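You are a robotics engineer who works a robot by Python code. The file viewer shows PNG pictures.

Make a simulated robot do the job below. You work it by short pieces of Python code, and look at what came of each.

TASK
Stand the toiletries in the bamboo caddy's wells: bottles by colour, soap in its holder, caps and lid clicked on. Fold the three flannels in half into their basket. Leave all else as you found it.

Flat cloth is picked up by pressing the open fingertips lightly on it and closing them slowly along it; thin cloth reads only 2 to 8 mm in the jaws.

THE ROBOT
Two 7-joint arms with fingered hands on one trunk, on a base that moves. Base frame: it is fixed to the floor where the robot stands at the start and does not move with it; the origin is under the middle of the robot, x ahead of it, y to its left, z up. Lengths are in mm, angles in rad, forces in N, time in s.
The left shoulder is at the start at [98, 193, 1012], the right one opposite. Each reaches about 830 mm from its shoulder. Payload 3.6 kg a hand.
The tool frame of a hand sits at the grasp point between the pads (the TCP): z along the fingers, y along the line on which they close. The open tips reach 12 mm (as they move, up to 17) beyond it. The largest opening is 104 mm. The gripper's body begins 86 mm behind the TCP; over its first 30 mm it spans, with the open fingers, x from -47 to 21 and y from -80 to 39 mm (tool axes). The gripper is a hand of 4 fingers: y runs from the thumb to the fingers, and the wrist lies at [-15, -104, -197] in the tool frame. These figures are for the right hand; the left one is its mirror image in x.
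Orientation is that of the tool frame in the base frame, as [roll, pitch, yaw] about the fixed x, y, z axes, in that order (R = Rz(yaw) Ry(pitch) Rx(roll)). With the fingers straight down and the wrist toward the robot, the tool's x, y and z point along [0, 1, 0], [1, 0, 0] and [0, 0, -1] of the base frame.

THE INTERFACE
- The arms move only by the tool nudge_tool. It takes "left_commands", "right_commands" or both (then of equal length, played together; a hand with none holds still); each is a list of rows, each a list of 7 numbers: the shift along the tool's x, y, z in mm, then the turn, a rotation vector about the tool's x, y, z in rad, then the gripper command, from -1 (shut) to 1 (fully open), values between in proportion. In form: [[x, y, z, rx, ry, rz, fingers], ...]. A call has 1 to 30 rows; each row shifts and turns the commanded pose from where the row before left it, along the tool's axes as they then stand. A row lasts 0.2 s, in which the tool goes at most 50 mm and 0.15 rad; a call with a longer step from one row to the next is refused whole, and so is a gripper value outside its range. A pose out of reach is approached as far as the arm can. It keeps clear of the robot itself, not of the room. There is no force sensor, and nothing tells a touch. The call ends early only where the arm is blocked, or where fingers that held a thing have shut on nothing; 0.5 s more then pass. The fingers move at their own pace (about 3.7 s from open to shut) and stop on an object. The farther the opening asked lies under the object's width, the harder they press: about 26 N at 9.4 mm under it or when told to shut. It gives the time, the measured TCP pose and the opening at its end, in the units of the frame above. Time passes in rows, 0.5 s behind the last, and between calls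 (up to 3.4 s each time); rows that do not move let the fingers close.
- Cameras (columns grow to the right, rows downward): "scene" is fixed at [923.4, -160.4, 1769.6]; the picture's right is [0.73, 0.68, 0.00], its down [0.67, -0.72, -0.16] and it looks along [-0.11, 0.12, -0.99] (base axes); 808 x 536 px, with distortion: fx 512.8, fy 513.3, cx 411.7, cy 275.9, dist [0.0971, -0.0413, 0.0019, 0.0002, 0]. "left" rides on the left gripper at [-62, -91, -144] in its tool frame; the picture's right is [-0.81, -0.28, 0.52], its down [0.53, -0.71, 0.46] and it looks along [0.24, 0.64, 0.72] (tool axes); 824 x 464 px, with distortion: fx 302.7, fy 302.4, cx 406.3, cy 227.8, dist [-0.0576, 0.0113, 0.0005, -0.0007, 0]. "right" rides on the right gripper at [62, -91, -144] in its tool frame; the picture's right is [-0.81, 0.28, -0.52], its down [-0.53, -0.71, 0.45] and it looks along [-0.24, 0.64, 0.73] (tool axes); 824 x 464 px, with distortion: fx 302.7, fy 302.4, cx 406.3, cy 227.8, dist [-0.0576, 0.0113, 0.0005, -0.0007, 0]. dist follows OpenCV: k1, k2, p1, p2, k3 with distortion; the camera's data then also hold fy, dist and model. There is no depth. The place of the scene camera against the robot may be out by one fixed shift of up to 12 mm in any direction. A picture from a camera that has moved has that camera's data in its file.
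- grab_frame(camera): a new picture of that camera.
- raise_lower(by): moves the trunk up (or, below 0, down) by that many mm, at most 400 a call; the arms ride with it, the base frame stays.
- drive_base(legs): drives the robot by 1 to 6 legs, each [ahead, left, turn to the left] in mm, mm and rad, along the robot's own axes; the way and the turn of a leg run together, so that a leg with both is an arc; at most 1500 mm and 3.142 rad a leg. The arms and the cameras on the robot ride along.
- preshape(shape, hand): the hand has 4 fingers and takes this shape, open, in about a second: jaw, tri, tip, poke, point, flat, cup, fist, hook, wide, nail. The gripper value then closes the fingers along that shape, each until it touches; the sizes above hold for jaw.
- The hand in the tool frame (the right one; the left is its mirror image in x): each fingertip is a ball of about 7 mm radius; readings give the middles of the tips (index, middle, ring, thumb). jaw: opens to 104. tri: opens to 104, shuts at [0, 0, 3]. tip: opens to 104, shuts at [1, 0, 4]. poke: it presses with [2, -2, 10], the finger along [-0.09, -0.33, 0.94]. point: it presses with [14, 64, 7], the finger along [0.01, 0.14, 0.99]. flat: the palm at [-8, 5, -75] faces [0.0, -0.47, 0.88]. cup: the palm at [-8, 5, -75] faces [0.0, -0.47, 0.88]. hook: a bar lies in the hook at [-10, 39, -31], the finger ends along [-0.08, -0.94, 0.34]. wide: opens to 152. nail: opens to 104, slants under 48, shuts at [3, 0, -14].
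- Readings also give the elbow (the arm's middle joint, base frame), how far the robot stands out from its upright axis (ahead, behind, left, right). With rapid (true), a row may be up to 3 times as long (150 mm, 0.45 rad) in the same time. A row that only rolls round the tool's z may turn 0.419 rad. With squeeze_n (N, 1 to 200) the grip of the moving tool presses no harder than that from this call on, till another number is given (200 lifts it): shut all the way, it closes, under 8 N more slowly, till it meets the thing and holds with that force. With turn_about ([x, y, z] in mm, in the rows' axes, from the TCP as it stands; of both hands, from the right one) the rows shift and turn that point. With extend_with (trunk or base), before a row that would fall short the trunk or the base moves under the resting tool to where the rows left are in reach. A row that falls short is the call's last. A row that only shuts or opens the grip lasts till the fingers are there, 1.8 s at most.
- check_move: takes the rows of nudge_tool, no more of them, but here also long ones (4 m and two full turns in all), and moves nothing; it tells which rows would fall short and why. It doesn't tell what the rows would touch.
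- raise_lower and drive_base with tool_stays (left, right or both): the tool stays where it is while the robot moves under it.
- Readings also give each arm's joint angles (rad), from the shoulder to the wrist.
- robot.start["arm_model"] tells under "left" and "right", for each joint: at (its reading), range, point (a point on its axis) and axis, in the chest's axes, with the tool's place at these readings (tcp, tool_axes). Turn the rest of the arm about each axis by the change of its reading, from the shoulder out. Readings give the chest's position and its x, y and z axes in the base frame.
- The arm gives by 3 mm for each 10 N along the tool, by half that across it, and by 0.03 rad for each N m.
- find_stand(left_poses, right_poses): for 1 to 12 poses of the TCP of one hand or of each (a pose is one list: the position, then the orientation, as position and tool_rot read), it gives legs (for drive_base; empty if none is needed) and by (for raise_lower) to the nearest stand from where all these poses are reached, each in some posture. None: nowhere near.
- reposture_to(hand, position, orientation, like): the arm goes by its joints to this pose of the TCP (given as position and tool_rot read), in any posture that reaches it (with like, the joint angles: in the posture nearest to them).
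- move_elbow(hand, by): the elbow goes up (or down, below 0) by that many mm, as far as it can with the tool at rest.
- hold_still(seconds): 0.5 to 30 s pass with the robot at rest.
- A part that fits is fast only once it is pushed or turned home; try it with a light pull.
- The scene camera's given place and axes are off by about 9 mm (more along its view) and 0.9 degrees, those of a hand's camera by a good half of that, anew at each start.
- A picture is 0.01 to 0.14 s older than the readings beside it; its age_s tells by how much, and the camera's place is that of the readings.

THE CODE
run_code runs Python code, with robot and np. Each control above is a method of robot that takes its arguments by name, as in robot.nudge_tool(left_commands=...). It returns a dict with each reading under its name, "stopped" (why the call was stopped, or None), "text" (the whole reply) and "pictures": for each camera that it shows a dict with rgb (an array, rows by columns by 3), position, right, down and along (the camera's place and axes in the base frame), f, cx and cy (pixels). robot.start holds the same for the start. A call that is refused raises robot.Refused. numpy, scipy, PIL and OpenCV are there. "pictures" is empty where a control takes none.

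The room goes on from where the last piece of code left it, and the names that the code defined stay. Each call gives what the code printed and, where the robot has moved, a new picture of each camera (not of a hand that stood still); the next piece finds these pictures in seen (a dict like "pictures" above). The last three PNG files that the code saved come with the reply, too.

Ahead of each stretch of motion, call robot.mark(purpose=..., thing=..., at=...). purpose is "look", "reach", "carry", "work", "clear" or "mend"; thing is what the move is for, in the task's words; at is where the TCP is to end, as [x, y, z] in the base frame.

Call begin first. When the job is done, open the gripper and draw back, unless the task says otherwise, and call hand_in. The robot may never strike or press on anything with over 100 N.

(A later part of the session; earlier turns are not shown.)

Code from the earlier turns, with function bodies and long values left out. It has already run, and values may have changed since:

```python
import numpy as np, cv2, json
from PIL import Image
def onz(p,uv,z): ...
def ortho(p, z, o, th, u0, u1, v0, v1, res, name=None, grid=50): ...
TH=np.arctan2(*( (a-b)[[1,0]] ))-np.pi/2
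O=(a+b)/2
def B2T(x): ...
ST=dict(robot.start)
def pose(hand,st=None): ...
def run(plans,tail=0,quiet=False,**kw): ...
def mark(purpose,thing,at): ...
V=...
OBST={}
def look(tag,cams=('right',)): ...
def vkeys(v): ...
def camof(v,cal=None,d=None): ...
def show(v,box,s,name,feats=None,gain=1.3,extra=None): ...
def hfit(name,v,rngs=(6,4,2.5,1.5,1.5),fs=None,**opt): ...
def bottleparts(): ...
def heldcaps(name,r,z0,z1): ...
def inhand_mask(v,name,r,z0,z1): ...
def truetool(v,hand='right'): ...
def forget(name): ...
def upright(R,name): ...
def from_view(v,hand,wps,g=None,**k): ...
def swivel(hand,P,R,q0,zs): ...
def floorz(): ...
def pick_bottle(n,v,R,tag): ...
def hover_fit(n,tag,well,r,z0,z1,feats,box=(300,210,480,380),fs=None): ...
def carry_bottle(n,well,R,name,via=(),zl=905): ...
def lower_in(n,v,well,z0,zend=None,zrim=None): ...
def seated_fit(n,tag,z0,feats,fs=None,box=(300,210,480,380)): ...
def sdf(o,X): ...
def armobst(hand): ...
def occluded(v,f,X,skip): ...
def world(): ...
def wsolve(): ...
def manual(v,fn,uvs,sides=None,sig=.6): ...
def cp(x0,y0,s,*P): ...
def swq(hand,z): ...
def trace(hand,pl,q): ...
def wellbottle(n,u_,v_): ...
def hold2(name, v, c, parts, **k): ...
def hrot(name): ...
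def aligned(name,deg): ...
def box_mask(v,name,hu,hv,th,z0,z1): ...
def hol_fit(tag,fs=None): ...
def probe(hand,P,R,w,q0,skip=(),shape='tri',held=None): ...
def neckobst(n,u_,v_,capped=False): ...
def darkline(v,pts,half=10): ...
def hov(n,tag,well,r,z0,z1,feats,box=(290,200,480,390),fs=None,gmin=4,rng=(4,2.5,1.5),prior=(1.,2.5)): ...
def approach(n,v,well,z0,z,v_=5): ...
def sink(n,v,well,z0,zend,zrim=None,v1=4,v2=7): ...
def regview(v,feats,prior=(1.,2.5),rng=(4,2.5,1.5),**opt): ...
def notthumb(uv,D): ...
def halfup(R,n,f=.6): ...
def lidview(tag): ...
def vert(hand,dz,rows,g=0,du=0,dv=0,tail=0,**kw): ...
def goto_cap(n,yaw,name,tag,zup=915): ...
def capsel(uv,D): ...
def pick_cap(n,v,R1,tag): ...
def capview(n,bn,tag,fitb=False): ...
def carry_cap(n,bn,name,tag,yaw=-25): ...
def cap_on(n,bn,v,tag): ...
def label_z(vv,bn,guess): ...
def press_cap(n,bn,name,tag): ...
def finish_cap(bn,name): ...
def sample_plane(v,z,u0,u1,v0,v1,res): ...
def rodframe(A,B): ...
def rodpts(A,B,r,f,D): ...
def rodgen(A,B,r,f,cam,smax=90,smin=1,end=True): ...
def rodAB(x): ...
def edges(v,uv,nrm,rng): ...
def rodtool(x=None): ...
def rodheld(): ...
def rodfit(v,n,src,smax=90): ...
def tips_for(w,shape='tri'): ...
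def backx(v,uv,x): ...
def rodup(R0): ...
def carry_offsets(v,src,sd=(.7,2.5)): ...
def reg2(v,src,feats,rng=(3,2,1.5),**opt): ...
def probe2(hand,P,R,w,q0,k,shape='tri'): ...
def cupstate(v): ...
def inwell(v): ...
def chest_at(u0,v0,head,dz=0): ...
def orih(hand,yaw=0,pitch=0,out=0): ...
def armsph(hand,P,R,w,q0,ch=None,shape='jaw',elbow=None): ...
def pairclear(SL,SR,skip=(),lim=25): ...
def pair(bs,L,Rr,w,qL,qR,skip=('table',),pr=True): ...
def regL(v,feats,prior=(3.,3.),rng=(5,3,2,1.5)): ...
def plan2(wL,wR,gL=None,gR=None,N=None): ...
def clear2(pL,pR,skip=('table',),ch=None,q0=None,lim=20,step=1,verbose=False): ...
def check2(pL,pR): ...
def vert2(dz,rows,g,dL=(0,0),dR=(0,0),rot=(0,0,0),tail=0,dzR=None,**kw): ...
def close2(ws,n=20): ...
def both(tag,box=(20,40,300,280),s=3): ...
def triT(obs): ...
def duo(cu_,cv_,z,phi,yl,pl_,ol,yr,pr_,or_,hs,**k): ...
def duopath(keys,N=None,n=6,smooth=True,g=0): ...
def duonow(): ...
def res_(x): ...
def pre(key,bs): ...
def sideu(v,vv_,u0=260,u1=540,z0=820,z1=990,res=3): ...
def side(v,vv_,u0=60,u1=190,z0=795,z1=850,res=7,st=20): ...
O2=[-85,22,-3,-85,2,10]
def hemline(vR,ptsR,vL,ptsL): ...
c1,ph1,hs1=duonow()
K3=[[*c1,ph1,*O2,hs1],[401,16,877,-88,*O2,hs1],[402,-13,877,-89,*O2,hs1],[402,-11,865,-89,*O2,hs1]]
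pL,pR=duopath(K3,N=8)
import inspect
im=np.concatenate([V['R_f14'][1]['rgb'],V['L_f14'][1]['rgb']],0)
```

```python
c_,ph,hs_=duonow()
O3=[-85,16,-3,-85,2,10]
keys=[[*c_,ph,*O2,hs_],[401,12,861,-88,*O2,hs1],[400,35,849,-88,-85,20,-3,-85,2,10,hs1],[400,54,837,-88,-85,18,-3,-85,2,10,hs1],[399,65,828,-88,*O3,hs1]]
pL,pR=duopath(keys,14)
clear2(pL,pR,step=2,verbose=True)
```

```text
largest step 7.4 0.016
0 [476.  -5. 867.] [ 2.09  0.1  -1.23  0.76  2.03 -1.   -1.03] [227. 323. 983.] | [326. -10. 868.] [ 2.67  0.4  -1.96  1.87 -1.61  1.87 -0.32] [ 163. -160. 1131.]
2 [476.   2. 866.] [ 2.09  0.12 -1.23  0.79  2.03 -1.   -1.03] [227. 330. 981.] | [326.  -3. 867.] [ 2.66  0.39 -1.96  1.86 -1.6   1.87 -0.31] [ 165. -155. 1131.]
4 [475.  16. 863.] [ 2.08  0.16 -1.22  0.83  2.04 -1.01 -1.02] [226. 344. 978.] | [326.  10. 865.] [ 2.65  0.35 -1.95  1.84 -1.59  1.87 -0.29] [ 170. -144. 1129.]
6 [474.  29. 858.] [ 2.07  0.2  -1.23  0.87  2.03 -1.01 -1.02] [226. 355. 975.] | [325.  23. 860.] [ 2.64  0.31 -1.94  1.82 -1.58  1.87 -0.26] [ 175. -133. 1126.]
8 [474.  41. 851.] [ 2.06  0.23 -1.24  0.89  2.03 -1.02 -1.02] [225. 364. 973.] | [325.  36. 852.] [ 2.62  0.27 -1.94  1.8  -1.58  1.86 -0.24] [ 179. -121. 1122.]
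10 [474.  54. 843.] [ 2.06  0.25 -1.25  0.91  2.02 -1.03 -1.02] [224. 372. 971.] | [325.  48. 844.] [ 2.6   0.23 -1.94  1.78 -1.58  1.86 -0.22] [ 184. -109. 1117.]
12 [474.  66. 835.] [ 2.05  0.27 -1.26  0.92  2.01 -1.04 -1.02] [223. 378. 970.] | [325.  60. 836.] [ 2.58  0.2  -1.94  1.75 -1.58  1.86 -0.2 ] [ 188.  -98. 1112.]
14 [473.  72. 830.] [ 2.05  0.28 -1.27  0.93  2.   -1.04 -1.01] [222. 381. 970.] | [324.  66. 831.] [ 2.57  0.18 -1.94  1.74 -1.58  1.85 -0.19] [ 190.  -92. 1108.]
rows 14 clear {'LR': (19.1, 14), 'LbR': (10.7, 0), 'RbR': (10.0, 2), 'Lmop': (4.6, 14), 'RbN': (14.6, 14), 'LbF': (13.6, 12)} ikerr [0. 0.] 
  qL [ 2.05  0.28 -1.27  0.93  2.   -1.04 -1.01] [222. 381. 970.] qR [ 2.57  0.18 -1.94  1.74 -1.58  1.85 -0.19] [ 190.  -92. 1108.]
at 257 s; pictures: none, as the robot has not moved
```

```python
print(OBST)
for Oend in ([-85,16,-3,-85,2,10],[-85,10,-3,-85,2,10],[-85,5,-3,-85,2,10],[-80,8,-3,-85,2,10],[-80,2,-3,-85,0,10]):
    keys=[[*c_,ph,*O2,hs_],[399,65,828,-88,*Oend,hs1],[398,95,850,-88,*Oend,hs1]]
    pL,pR=duopath(keys,14);print(Oend)
    clear2(pL,pR,step=1)
```

```text
{'back': ('box', 647, 0, 100, 2000, 0, 0, 3000), 'rwall': ('box', 450, -501, 550, 100, 0, 0, 3000), 'table': ('box', 267, -15, 272, 371, 0, 780, np.float64(803.736995555742)), 'mop': ('cyl', 275, 455, 16, 0, 2000), 'shelf': ('box', 0, 865, 2000, 100, 0, 0, 3000), 'caddy': ('box', np.float64(440.05968761451305), np.float64(-233.05690130574263), 66, 130, np.float64(2.349901746595491), np.float64(803.736995555742), np.float64(834.3852881072867)), 'frame': ('box', -65, -488, 36, 100, 0, 0, 3000), 'bB': ('cyl', np.float64(478.03408363623004), np.float64(-256.87093526028127), 13.8, 812, 871.5), 'oB': ('cyl', np.float64(475.4896249656867), np.float64(-197.56266505665468), 13.8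, 812, 871.5), 'gB': ('cyl', np.float64(473.03673132658514), np.float64(-137.50783785625634), 13.8, 812, 871.5), 'holder': ('box', 417.2, -237.4, 24, 36, 2.3, 812, 844.5), 'bBn': ('cyl', np.float64(478.03408363623004), np.float64(-256.87093526028127), 12.2, 812, 890), 'oBn': ('cyl', np.float64(475.4896249656867), np.float64(-197.56266505665468), 12.2, 812, 890), 'gBn': ('cyl', np.float64(473.03673132658514), np.float64(-137.50783785625634), 12.2, 812, 890), 'soap': ('box', 417, -237.4, 16.5, 27, 2.3, 834, 855), 'jar': ('cyl', 421, -326.5, 21, 812, 862), 'brush': ('cyl', np.float64(480.34247873309266), np.float64(-323.6491830251603), 13, 812, 966), 'cup': ('cyl', np.float64(413.6400369089916), np.float64(-146.7300526904985), 25, 812, 887.5), 'bN': ('box', np.float64(268.87824399279407), np.float64(56.1089412333632), 2.5, 74.7, np.float64(2.1126423051140666), 803, 844.5), 'bF': ('box', np.float64(525.5036929299235), np.float64(65.5756702258276), 2.5, 74.7, np.float64(2.1126423051140666), 803, 844.5), 'bL': ('box', np.float64(394.529372537465), np.float64(132.99323023606246), 130.9, 2.5, np.float64(2.1126423051140666), 803, 844.5), 'bR': ('box', np.float64(399.8525643852526), np.float64(-11.308618776871683), 130.9, 2.5, np.float64(2.1126423051140666), 803, 844.5)}
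largest step 12.3 0.018
[-85, 16, -3, -85, 2, 10]
rows 14 clear {'LR': (18.0, 14), 'LbR': (1.8, 3), 'RbR': (-2.1, 3), 'RbN': (14.6, 9), 'LbF': (14.1, 5), 'Lmop': (-11.1, 14), 'LbL': (13.0, 14), 'RbL': (13.8, 14)} ikerr [0. 0.] 
  qL [ 2.08  0.36 -1.26  0.99  2.02 -1.09 -1.  ] [219. 405. 979.] qR [ 2.59  0.1  -1.9   1.66 -1.53  1.9  -0.2 ] [ 190.  -67. 1116.]
largest step 12.2 0.037
[-85, 10, -3, -85, 2, 10]
rows 14 clear {'LR': (3.9, 14), 'LbR': (1.7, 3), 'RbR': (-2.1, 3), 'RbN': (14.6, 9), 'LbF': (13.8, 9), 'Lmop': (-4.6, 14), 'LbL': (13.9, 14), 'RbL': (13.8, 14)} ikerr [0. 0.] 
  qL [ 2.14  0.32 -1.32  0.96  1.97 -1.13 -0.94] [223. 393. 995.] qR [ 2.59  0.1  -1.9   1.66 -1.53  1.9  -0.2 ] [ 190.  -67. 1116.]
largest step 12.2 0.052
[-85, 5, -3, -85, 2, 10]
rows 14 clear {'LR': (-5.8, 14), 'LbR': (1.6, 3), 'RbR': (-2.1, 3), 'RbN': (14.6, 9), 'LbF': (13.4, 9), 'Lmop': (4.5, 14), 'LbL': (14.0, 14), 'RbL': (13.8, 14)} ikerr [0. 0.] 
  qL [ 2.18  0.28 -1.36  0.92  1.94 -1.17 -0.9 ] [ 225.  379. 1007.] qR [ 2.59  0.1  -1.9   1.66 -1.53  1.9  -0.2 ] [ 190.  -67. 1116.]
largest step 12.2 0.046
[-80, 8, -3, -85, 2, 10]
rows 14 clear {'LR': (-7.2, 10), 'LbR': (1.5, 3), 'RbR': (-2.1, 3), 'RbN': (14.6, 9), 'LbF': (12.3, 9), 'Lmop': (-9.7, 14), 'LbL': (14.0, 14), 'RbL': (13.8, 14)} ikerr [0. 0.] 
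  qL [ 2.16  0.35 -1.37  1.04  1.92 -1.07 -0.79] [ 222.  400. 1001.] qR [ 2.59  0.1  -1.9   1.66 -1.53  1.9  -0.2 ] [ 190.  -67. 1116.]
largest step 12.1 0.064
[-80, 2, -3, -85, 0, 10]
rows 14 clear {'LR': (-11.9, 10), 'LbR': (1.3, 3), 'RbR': (-2.2, 3), 'RbN': (14.6, 9), 'LbF': (11.8, 9), 'Lmop': (2.5, 14), 'LbL': (14.2, 14), 'RbL': (14.0, 14)} ikerr [0. 0.] 
  qL [ 2.22  0.29 -1.42  0.98  1.89 -1.13 -0.75] [ 225.  382. 1015.] qR [ 2.59  0.12 -1.89  1.68 -1.53  1.87 -0.21] [ 189.  -74. 1117.]
at 257 s; pictures: none, as the robot has not moved
```

```python
for Oend in ([-90,12,-3,-85,2,10],[-92,10,-3,-85,2,10],[-92,8,-1,-85,2,10],[-94,6,-3,-85,2,10],[-90,10,0,-85,2,10]):
    keys=[[*c_,ph,*O2,hs_],[400,35,849,-88,*(np.add(O2,Oend)/2),hs1],[399,65,828,-88,*Oend,hs1],[398,95,850,-88,*Oend,hs1]]
    pL,pR=duopath(keys,14);print(Oend)
    clear2(pL,pR,step=1)
print(ST['left_elbow'],B2T(ST['left_elbow']))
```

```text
largest step 11.7 0.036
[-90, 12, -3, -85, 2, 10]
rows 14 clear {'LR': (11.4, 14), 'LbR': (10.7, 0), 'RbR': (8.6, 2), 'Lback': (12.9, 9), 'RbN': (14.8, 9), 'LbF': (14.6, 8), 'Lmop': (4.1, 14), 'LbL': (13.7, 14), 'RbL': (13.8, 14)} ikerr [0. 0.] 
  qL [ 2.12  0.28 -1.27  0.85  2.02 -1.21 -1.09] [225. 380. 991.] qR [ 2.59  0.1  -1.9   1.66 -1.53  1.9  -0.2 ] [ 190.  -67. 1117.]
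largest step 11.7 0.044
[-92, 10, -3, -85, 2, 10]
rows 14 clear {'LR': (4.0, 14), 'LbR': (10.7, 0), 'RbR': (8.6, 2), 'Lback': (8.3, 9), 'RbN': (14.8, 9), 'LbF': (14.9, 8), 'Lmop': (13.1, 14), 'LbL': (13.9, 14), 'RbL': (13.8, 14)} ikerr [0. 0.] 
  qL [ 2.14  0.24 -1.28  0.79  2.02 -1.26 -1.12] [226. 369. 997.] qR [ 2.59  0.1  -1.9   1.66 -1.53  1.9  -0.2 ] [ 190.  -67. 1117.]
largest step 11.7 0.051
[-92, 8, -1, -85, 2, 10]
rows 14 clear {'LR': (-7.0, 14), 'LbR': (10.7, 0), 'RbR': (8.6, 2), 'Lback': (2.4, 10), 'RbN': (14.8, 9), 'LbF': (14.7, 8), 'LbL': (13.9, 14), 'RbL': (13.8, 14)} ikerr [0. 0.] 
  qL [ 2.17  0.2  -1.29  0.7   2.02 -1.31 -1.13] [ 228.  353. 1003.] qR [ 2.59  0.1  -1.9   1.66 -1.53  1.9  -0.2 ] [ 190.  -67. 1117.]
largest step 11.7 0.059
[-94, 6, -3, -85, 2, 10]
rows 14 clear {'LR': (-11.1, 14), 'LbR': (10.7, 0), 'RbR': (8.6, 2), 'Lback': (4.8, 9), 'RbN': (14.8, 9), 'LbF': (15.1, 8), 'LbL': (14.0, 14), 'RbL': (13.8, 14)} ikerr [0. 0.] 
  qL [ 2.18  0.19 -1.31  0.71  2.   -1.32 -1.15] [ 228.  352. 1007.] qR [ 2.59  0.1  -1.9   1.66 -1.53  1.9  -0.2 ] [ 190.  -67. 1117.]
largest step 11.7 0.044
[-90, 10, 0, -85, 2, 10]
rows 14 clear {'LR': (0.7, 14), 'LbR': (10.7, 0), 'RbR': (8.6, 2), 'Lback': (3.9, 10), 'RbN': (14.8, 9), 'LbF': (14.1, 9), 'LbL': (13.9, 14), 'RbL': (13.8, 14), 'Lmop': (18.8, 14)} ikerr [0. 0.] 
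  qL [ 2.15  0.22 -1.28  0.74  2.03 -1.28 -1.09] [227. 362. 999.] qR [ 2.59  0.1  -1.9   1.66 -1.53  1.9  -0.2 ] [ 190.  -67. 1117.]
[776.0, 358.0, 983.0] [226.87 323.33 983.  ]
at 257 s; pictures: none, as the robot has not moved
```

```python
O3=[-90,14,-3,-85,2,10]
mid=lambda a: list(np.array(O2)*(1-a)+np.array(O3)*a)
keys=[[*c_,ph,*O2,hs_],[401,12,861,-88,*mid(.25),hs1],[400,35,849,-88,*mid(.55),hs1],[400,54,837,-88,*mid(.85),hs1],[399,65,828,-88,*O3,hs1]]
pL,pR=duopath(keys,12)
clear2(pL,pR)
mark('work','cream flannel: lay it folded into the basket',pR[0][-1])
res=run({'left':pL,'right':pR},squeeze_n=20)
def both2(tag,s=1.5):
    look(tag,('left','right','scene'))
    im=np.concatenate([V['R_'+tag][1]['rgb'],V['L_'+tag][1]['rgb']],0)
    Image.fromarray(cv2.resize(im,None,fx=s,fy=s,interpolation=cv2.INTER_CUBIC)).save('a.png')
both2('f15');print(duonow())
```

```text
largest step 8.7 0.019
rows 12 clear {'LR': (16.6, 12), 'LbR': (10.7, 0), 'RbR': (9.6, 3), 'Lback': (12.5, 12), 'RbN': (14.6, 12), 'LbF': (14.0, 10)} ikerr [0. 0.] 
  qL [ 2.08  0.21 -1.26  0.79  2.03 -1.16 -1.13] [226. 359. 978.] qR [ 2.57  0.18 -1.94  1.74 -1.58  1.85 -0.19] [ 190.  -92. 1108.]
left rows 12 err [ 0.5  -0.22 -0.86] [-0.13  0.19 -0.08]
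right rows 12 err [0.26 0.62 0.47] [ 0.25 -0.06 -0.1 ]
t 259.8 stopped: None
left T [473.7  71.5 829.2] w 6.0 elbowT [226. 358. 979.] q [2.086, 0.208, -1.281, 0.777, 2.053, -1.157, -1.141]
   tips [[-4.8, 12.6, 3.7], [9.7, 7.2, 3.0], [27.9, 4.9, 0.2], [-5.2, -5.3, 1.6]]
right T [324.2  66.6 831.3] w 6.8 elbowT [ 189.  -92. 1110.] q [2.573, 0.178, -1.948, 1.742, -1.576, 1.845, -0.19]
   tips [[8.0, 10.5, 4.2], [-11.4, 12.9, 4.2], [-28.3, 8.1, 1.3], [-3.0, -5.0, 0.6]]
   TEXT ["left joints allow a turn about the tool's z of: [0.175, -0.698]", "right joints allow a turn about the tool's z of: [3.665, -2.443]"]
(array([399.37,  65.2 , 827.8 ]), np.float64(-88.33186149123839), np.float64(74.43111667523947))
at 260 s; pictures: scene, right, left, a.png
```

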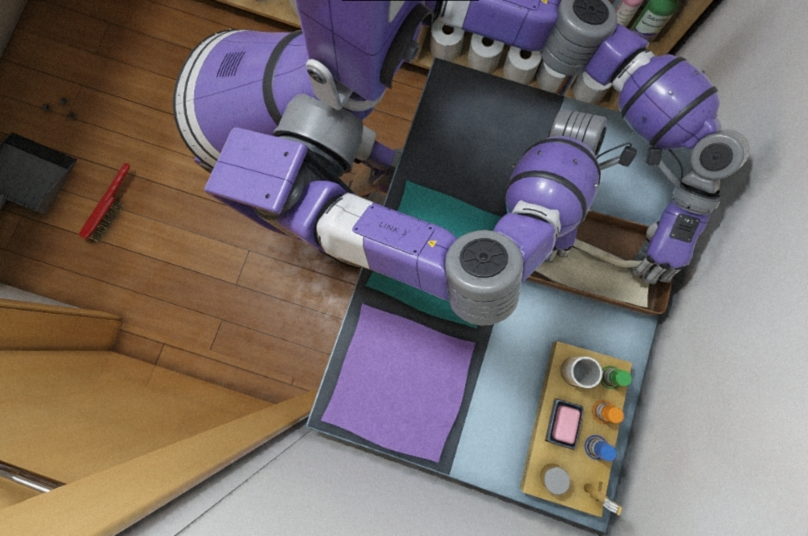

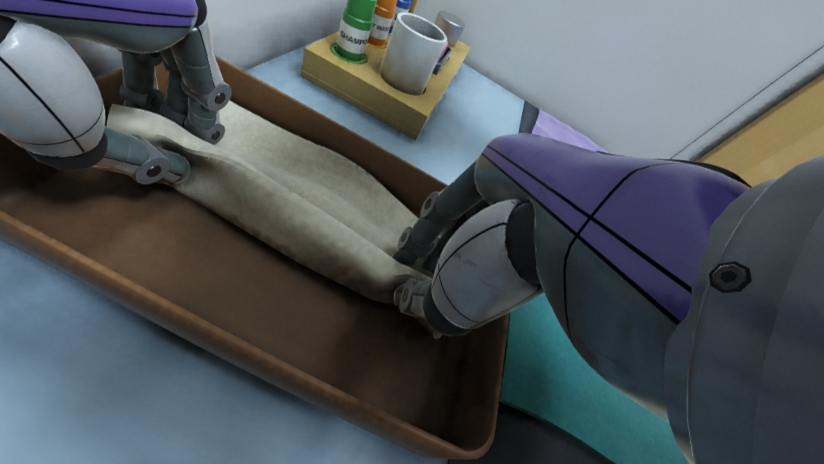

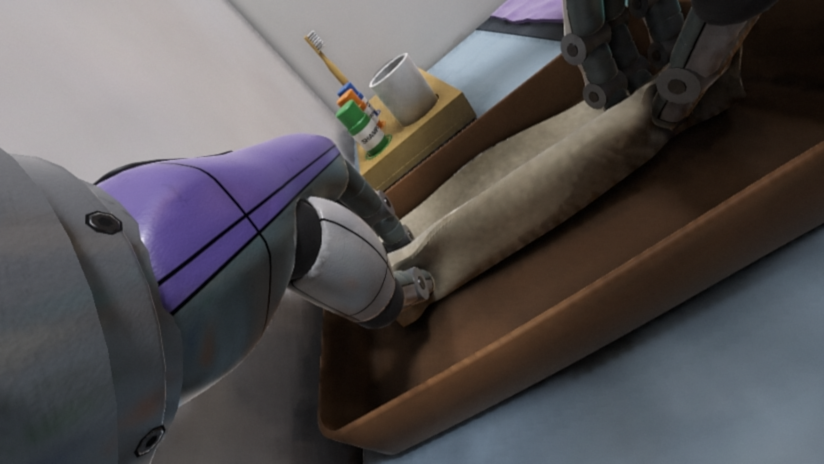

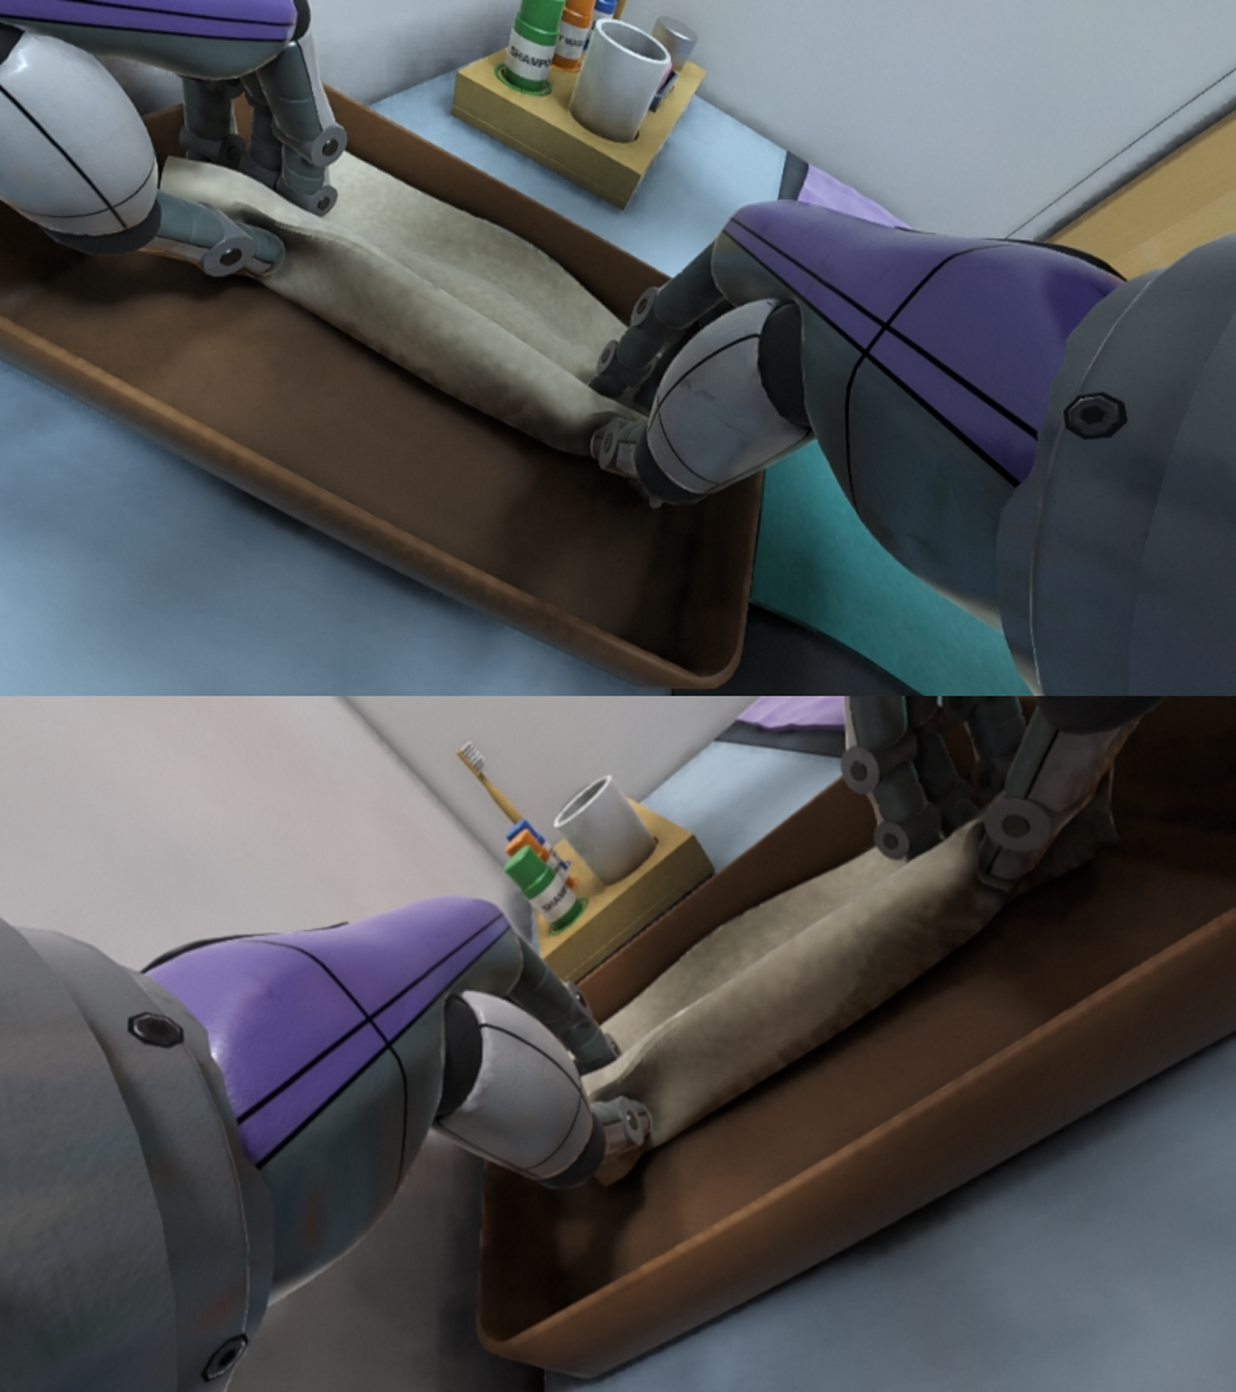

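```python
ims=[]
for v_ in ('S_f15','R_f15','L_f15'):
    ortho(camof(v_),813,O,TH,250,545,-40,160,3,'t.png',25);ims.append(np.array(Image.open('t.png').convert('RGB')))
print([i.shape for i in ims])
Image.fromarray(np.concatenate(ims,1 if ims[0].shape[0]>ims[0].shape[1] else 0)).save('a.png')
Image.fromarray(cv2.resize(V['S_f15'][1]['rgb'][190:330,520:700],None,fx=6,fy=6,interpolation=cv2.INTER_CUBIC)).save('b.png')
import os;os.remove('t.png')
```

```text
[(99, 67, 3), (99, 67, 3), (99, 67, 3)]
at 260 s; pictures: a.png, b.png
```

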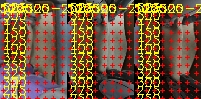

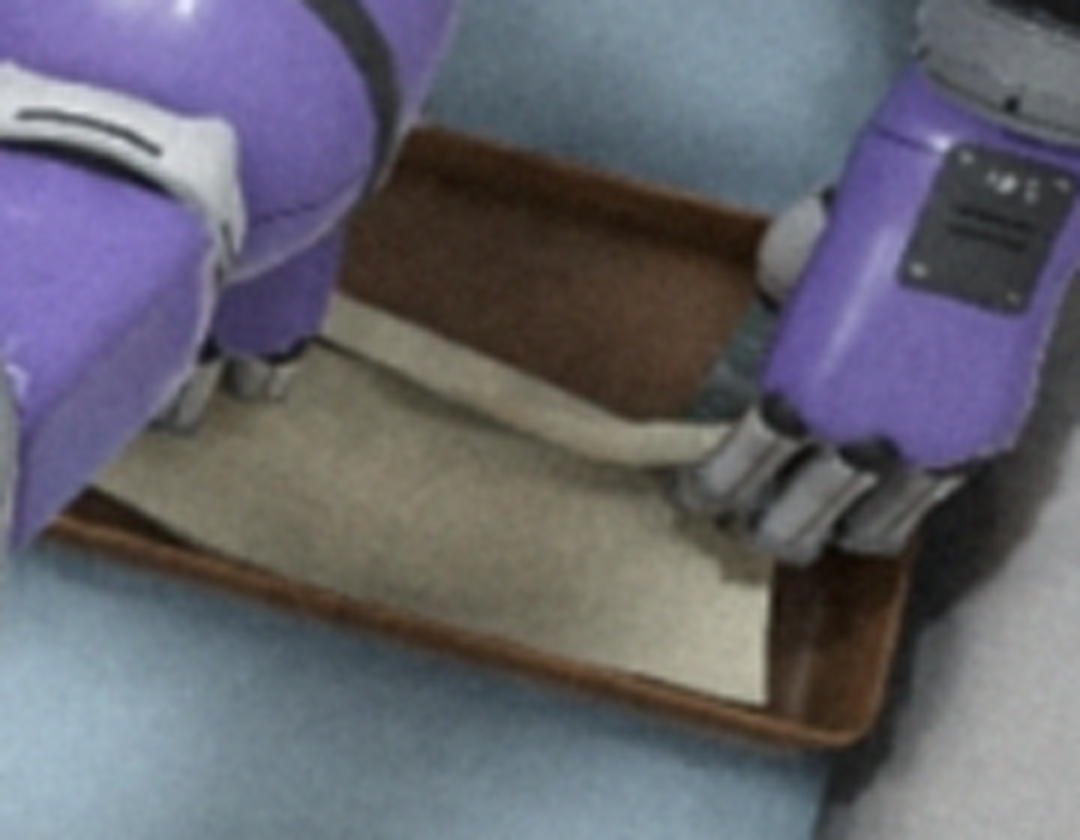

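```python
def orth3(views,z,u0=250,u1=545,v0=-40,v1=160,res=.4,name='a.png',g=25):
    ims=[]
    for v_ in views:
        ortho(camof(v_),z,O,TH,u0,u1,v0,v1,res,'t.png',g);ims.append(np.array(Image.open('t.png').convert('RGB')))
    os.remove('t.png');Image.fromarray(np.concatenate(ims,1)).save(name)
orth3(('S_f15','R_f15','L_f15'),813)
```

```text
at 260 s; pictures: a.png
```

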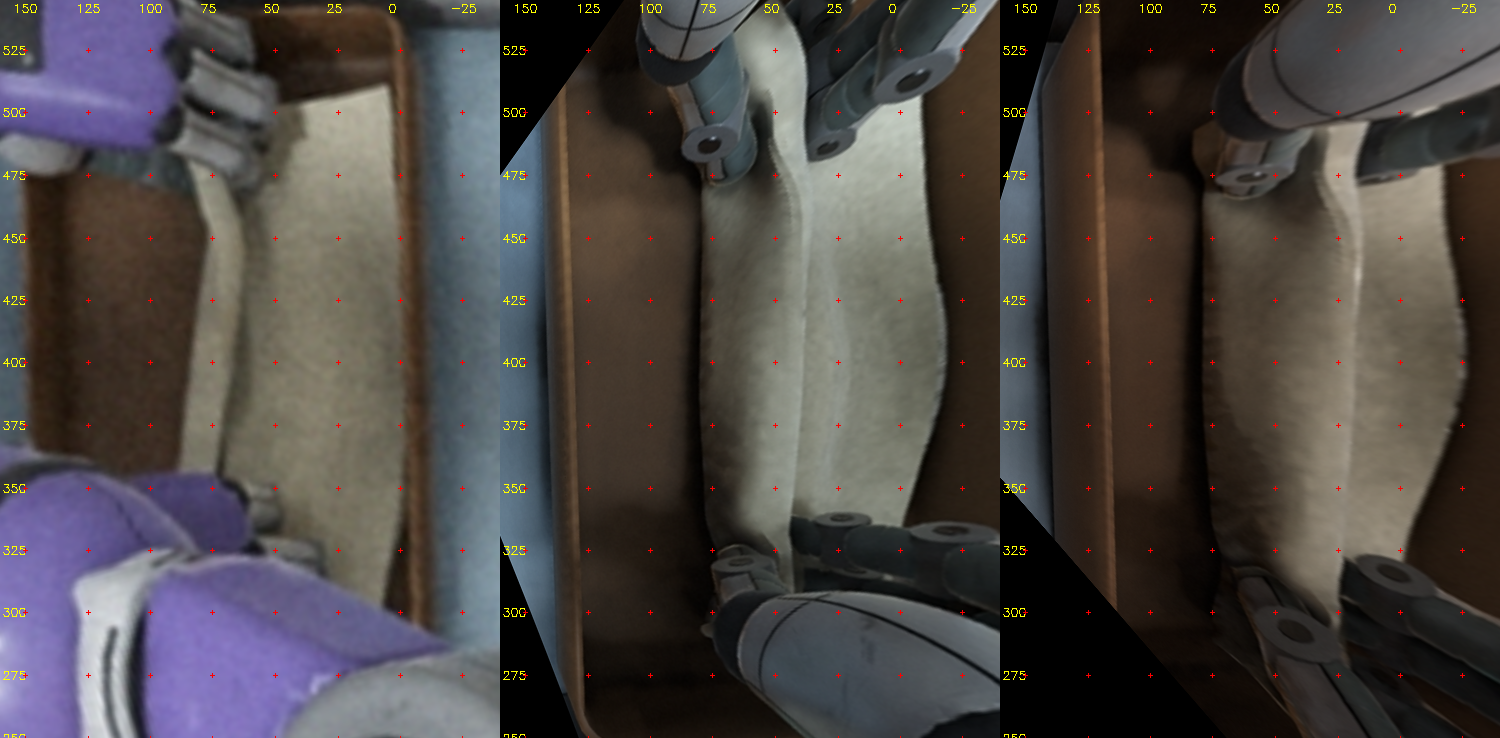

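```python
mark('clear','cream flannel: let go',pose('right')[0])
vert2(1,2,32,dL=(0,3),dR=(0,3),tail=2,squeeze_n=200)
both2('f16');print(duonow())
orth3(('S_f16','R_f16','L_f16'),813,name='b.png')
```

```text
left asked 1 went [0.1 2.6 1.6] TCP [473.8  74.1 830.8] tips z [832.  832.6 837.5 821.8] w 31.6 None
right asked 1 went [0.1 3.1 1.1] TCP [324.3  69.7 832.4] tips z [830.2 826.9 827.6 828.2] w 32.5 None
(array([399.48,  68.07, 829.15]), np.float64(-88.53851473469521), np.float64(74.4098635223629))
at 261 s; pictures: scene, right, left, a.png, b.png
```

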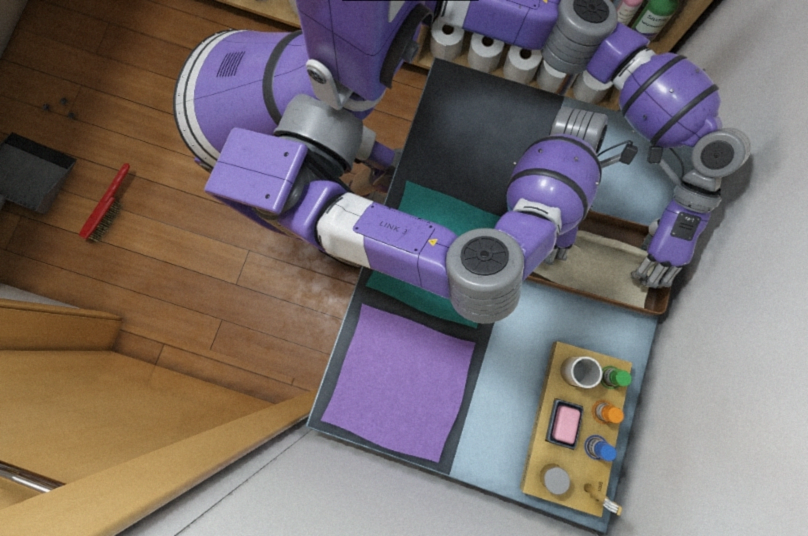

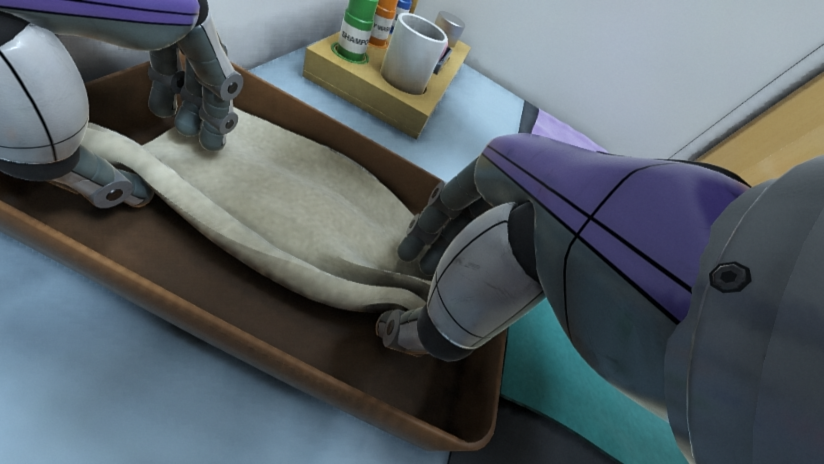

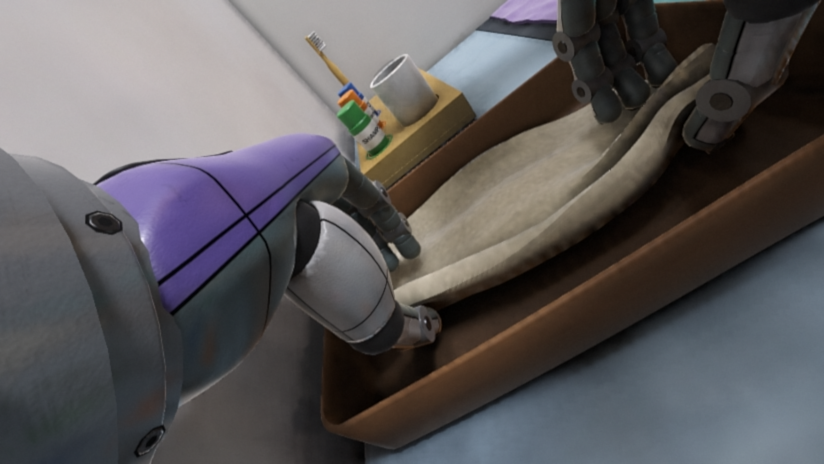

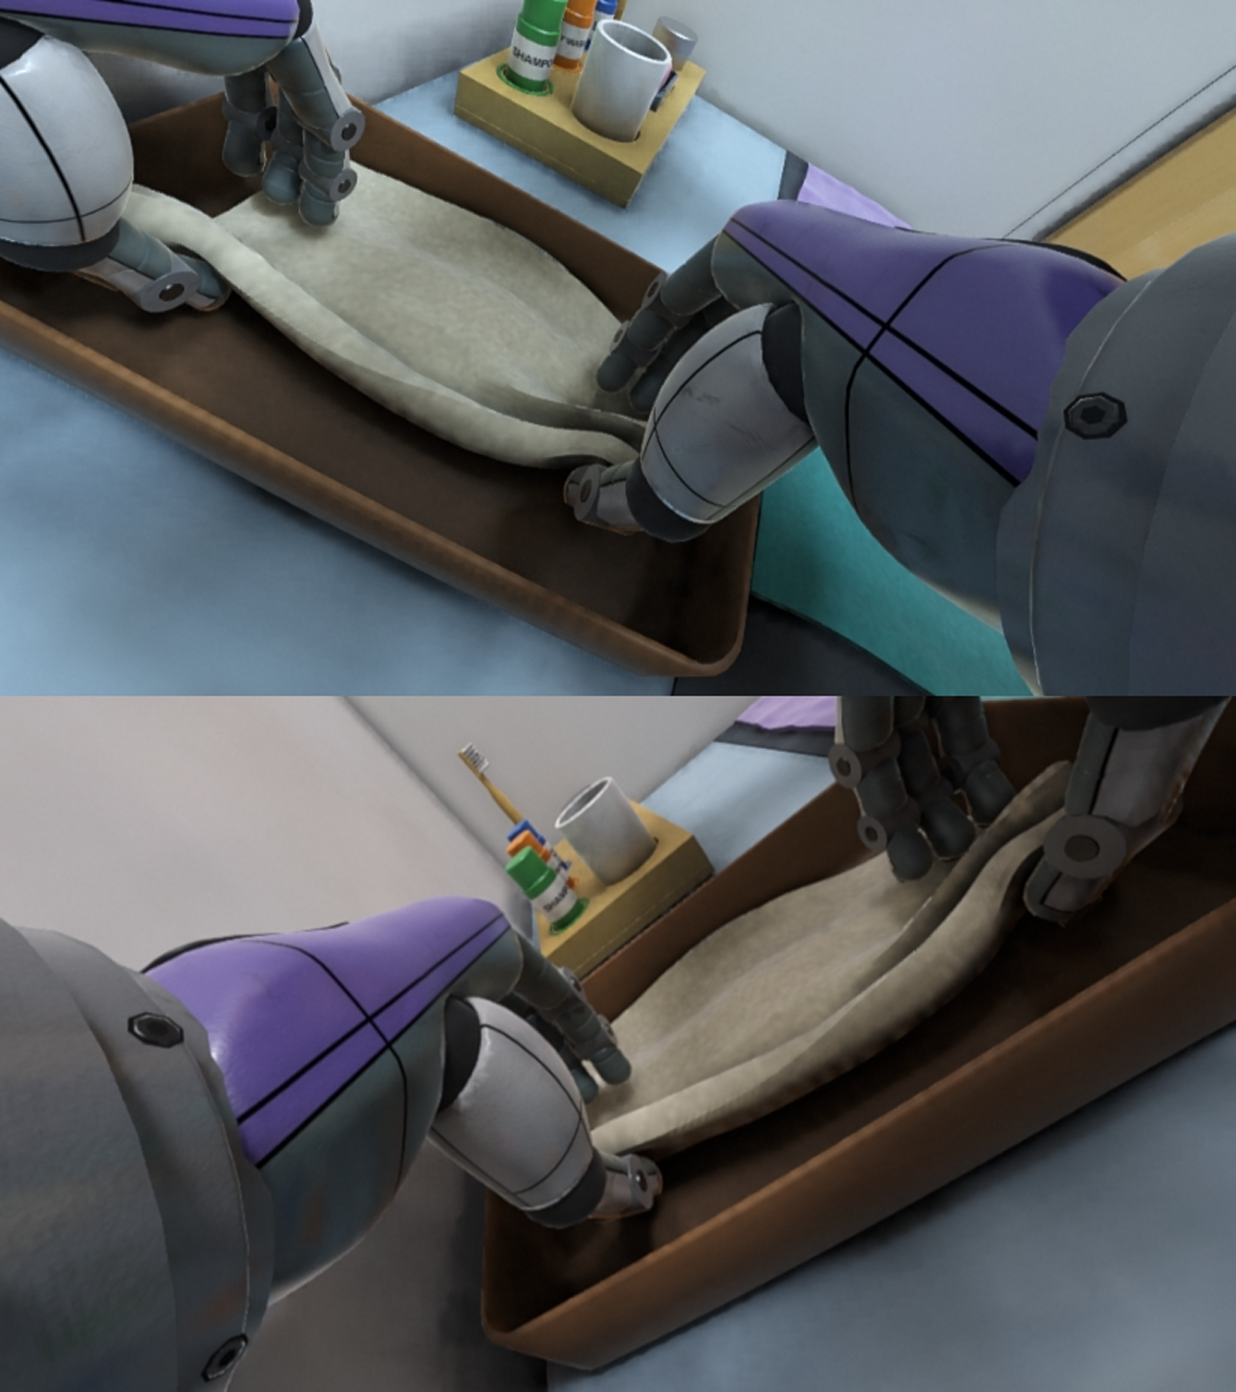

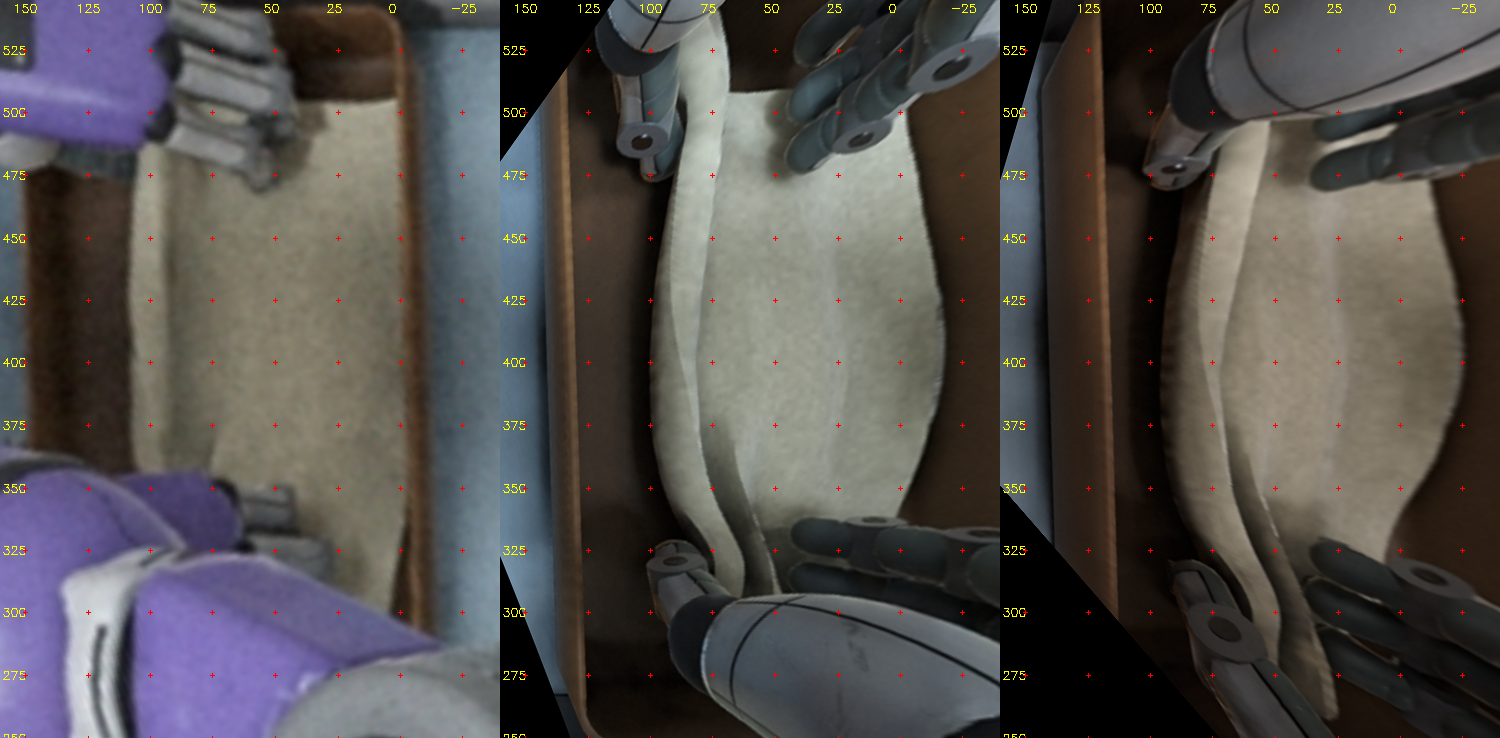

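```python
c_,ph,hs_=duonow()
O4=[-91,13,-3,-85,2,10]
keys=[[*c_,ph,*O3,hs_],[399,80,831,-88,*O3,hs1],[398.5,90,842,-88,*O4,hs1],[398,92,862,-88,*O4,hs1],[398,88,890,-88,*O3,hs1]]
pL,pR=duopath(keys,9,g=32)
clear2(pL,pR,verbose=True)
```

```text
largest step 11.7 0.021
0 [474.  74. 831.] [ 2.09  0.22 -1.28  0.78  2.05 -1.16 -1.14] [226. 360. 980.] | [324.  70. 832.] [ 2.57  0.17 -1.94  1.73 -1.57  1.85 -0.19] [ 190.  -89. 1110.]
1 [474.  79. 831.] [ 2.09  0.23 -1.28  0.8   2.05 -1.16 -1.14] [226. 364. 979.] | [324.  74. 833.] [ 2.57  0.16 -1.94  1.72 -1.57  1.85 -0.19] [ 191.  -85. 1110.]
2 [473.  88. 833.] [ 2.09  0.25 -1.28  0.82  2.06 -1.17 -1.14] [225. 372. 980.] | [324.  82. 834.] [ 2.57  0.13 -1.93  1.7  -1.56  1.86 -0.19] [ 191.  -78. 1110.]
3 [473.  96. 841.] [ 2.11  0.26 -1.28  0.81  2.06 -1.2  -1.14] [225. 374. 986.] | [323.  90. 842.] [ 2.58  0.11 -1.92  1.68 -1.54  1.87 -0.19] [ 191.  -71. 1113.]
4 [473.  98. 851.] [ 2.12  0.27 -1.28  0.82  2.06 -1.22 -1.13] [225. 376. 991.] | [323.  92. 852.] [ 2.6   0.11 -1.91  1.67 -1.53  1.89 -0.2 ] [ 189.  -70. 1118.]
5 [472.  99. 861.] [ 2.14  0.27 -1.28  0.82  2.06 -1.23 -1.12] [226. 376. 996.] | [323.  93. 861.] [ 2.61  0.11 -1.9   1.67 -1.52  1.9  -0.21] [ 188.  -70. 1123.]
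6 [472.  99. 870.] [ 2.15  0.27 -1.27  0.82  2.06 -1.24 -1.11] [ 226.  376. 1001.] | [323.  93. 871.] [ 2.63  0.11 -1.88  1.66 -1.5   1.91 -0.23] [ 186.  -70. 1128.]
7 [472.  97. 879.] [ 2.17  0.27 -1.27  0.82  2.07 -1.24 -1.09] [ 226.  376. 1005.] | [323.  92. 880.] [ 2.64  0.12 -1.87  1.66 -1.49  1.92 -0.24] [ 183.  -72. 1133.]
8 [472.  96. 888.] [ 2.18  0.27 -1.27  0.83  2.07 -1.24 -1.08] [ 226.  377. 1009.] | [323.  90. 889.] [ 2.66  0.12 -1.87  1.66 -1.49  1.93 -0.25] [ 181.  -74. 1137.]
9 [472.  95. 892.] [ 2.18  0.27 -1.26  0.83  2.07 -1.24 -1.07] [ 226.  377. 1010.] | [323.  89. 893.] [ 2.66  0.13 -1.86  1.66 -1.48  1.94 -0.26] [ 180.  -75. 1139.]
rows 9 clear {'LR': (14.5, 4), 'Lback': (10.5, 3), 'RbN': (15.7, 0), 'LbF': (14.6, 0), 'LbL': (3.5, 3), 'Lmop': (6.5, 9), 'RbL': (4.6, 4)} ikerr [0. 0.] 
  qL [ 2.18  0.27 -1.26  0.83  2.07 -1.24 -1.07] [ 226.  377. 1010.] qR [ 2.66  0.13 -1.86  1.66 -1.48  1.94 -0.26] [ 180.  -75. 1139.]
at 261 s; pictures: none, as the robot has not moved
```

```python
keys=[[*c_,ph,*O3,hs_],[399,79,831,-88,*O3,hs1],[398.5,87,841,-88,*O4,hs1],[398,89,860,-88,*O4,hs1],[398,80,890,-88,*O3,hs1]]
pL,pR=duopath(keys,9,g=32)
clear2(pL,pR)
mark('clear','cream flannel: let the fold lie down and draw back',pR[0][-1])
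res=run({'left':pL,'right':pR})
both2('f17');print(duonow())
orth3(('S_f17','R_f17','L_f17'),815,name='b.png')
```

```text
largest step 11.1 0.023
rows 9 clear {'LR': (14.7, 4), 'Lback': (10.3, 3), 'RbN': (15.7, 0), 'LbF': (14.6, 0), 'LbL': (5.9, 3), 'Lmop': (8.7, 5), 'RbL': (7.6, 4)} ikerr [0. 0.] 
  qL [ 2.19  0.25 -1.27  0.81  2.07 -1.23 -1.06] [ 227.  370. 1011.] qR [ 2.67  0.15 -1.87  1.68 -1.49  1.93 -0.26] [ 179.  -83. 1140.]
left rows 9 err [-0.38  0.29 -0.06] [ 0.16 -0.21  0.05]
right rows 9 err [-0.6   0.68  0.37] [ 0.25 -0.06 -0.1 ]
t 263.2 stopped: None
left T [471.8  87.  892. ] w 32.0 elbowT [ 226.  372. 1013.] q [2.196, 0.257, -1.292, 0.826, 2.086, -1.218, -1.065]
   tips [[-6.4, 22.9, 4.2], [11.8, 22.7, 4.5], [28.6, 23.1, 0.3], [-0.2, -24.0, 3.2]]
right T [322.3  81.6 893.2] w 32.3 elbowT [ 180.  -84. 1139.] q [2.662, 0.155, -1.857, 1.686, -1.491, 1.937, -0.253]
   tips [[5.7, 23.1, 4.0], [-10.3, 23.1, 4.5], [-27.4, 23.9, 0.7], [0.3, -23.8, 3.0]]
   TEXT ["left joints allow a turn about the tool's z of: [0.175, -0.698]", "right joints allow a turn about the tool's z of: [3.665, -2.443]"]
(array([397.52,  80.5 , 890.14]), np.float64(-88.15597311890404), np.float64(74.44297748048407))
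at 263 s; pictures: scene, right, left, a.png, b.png
```

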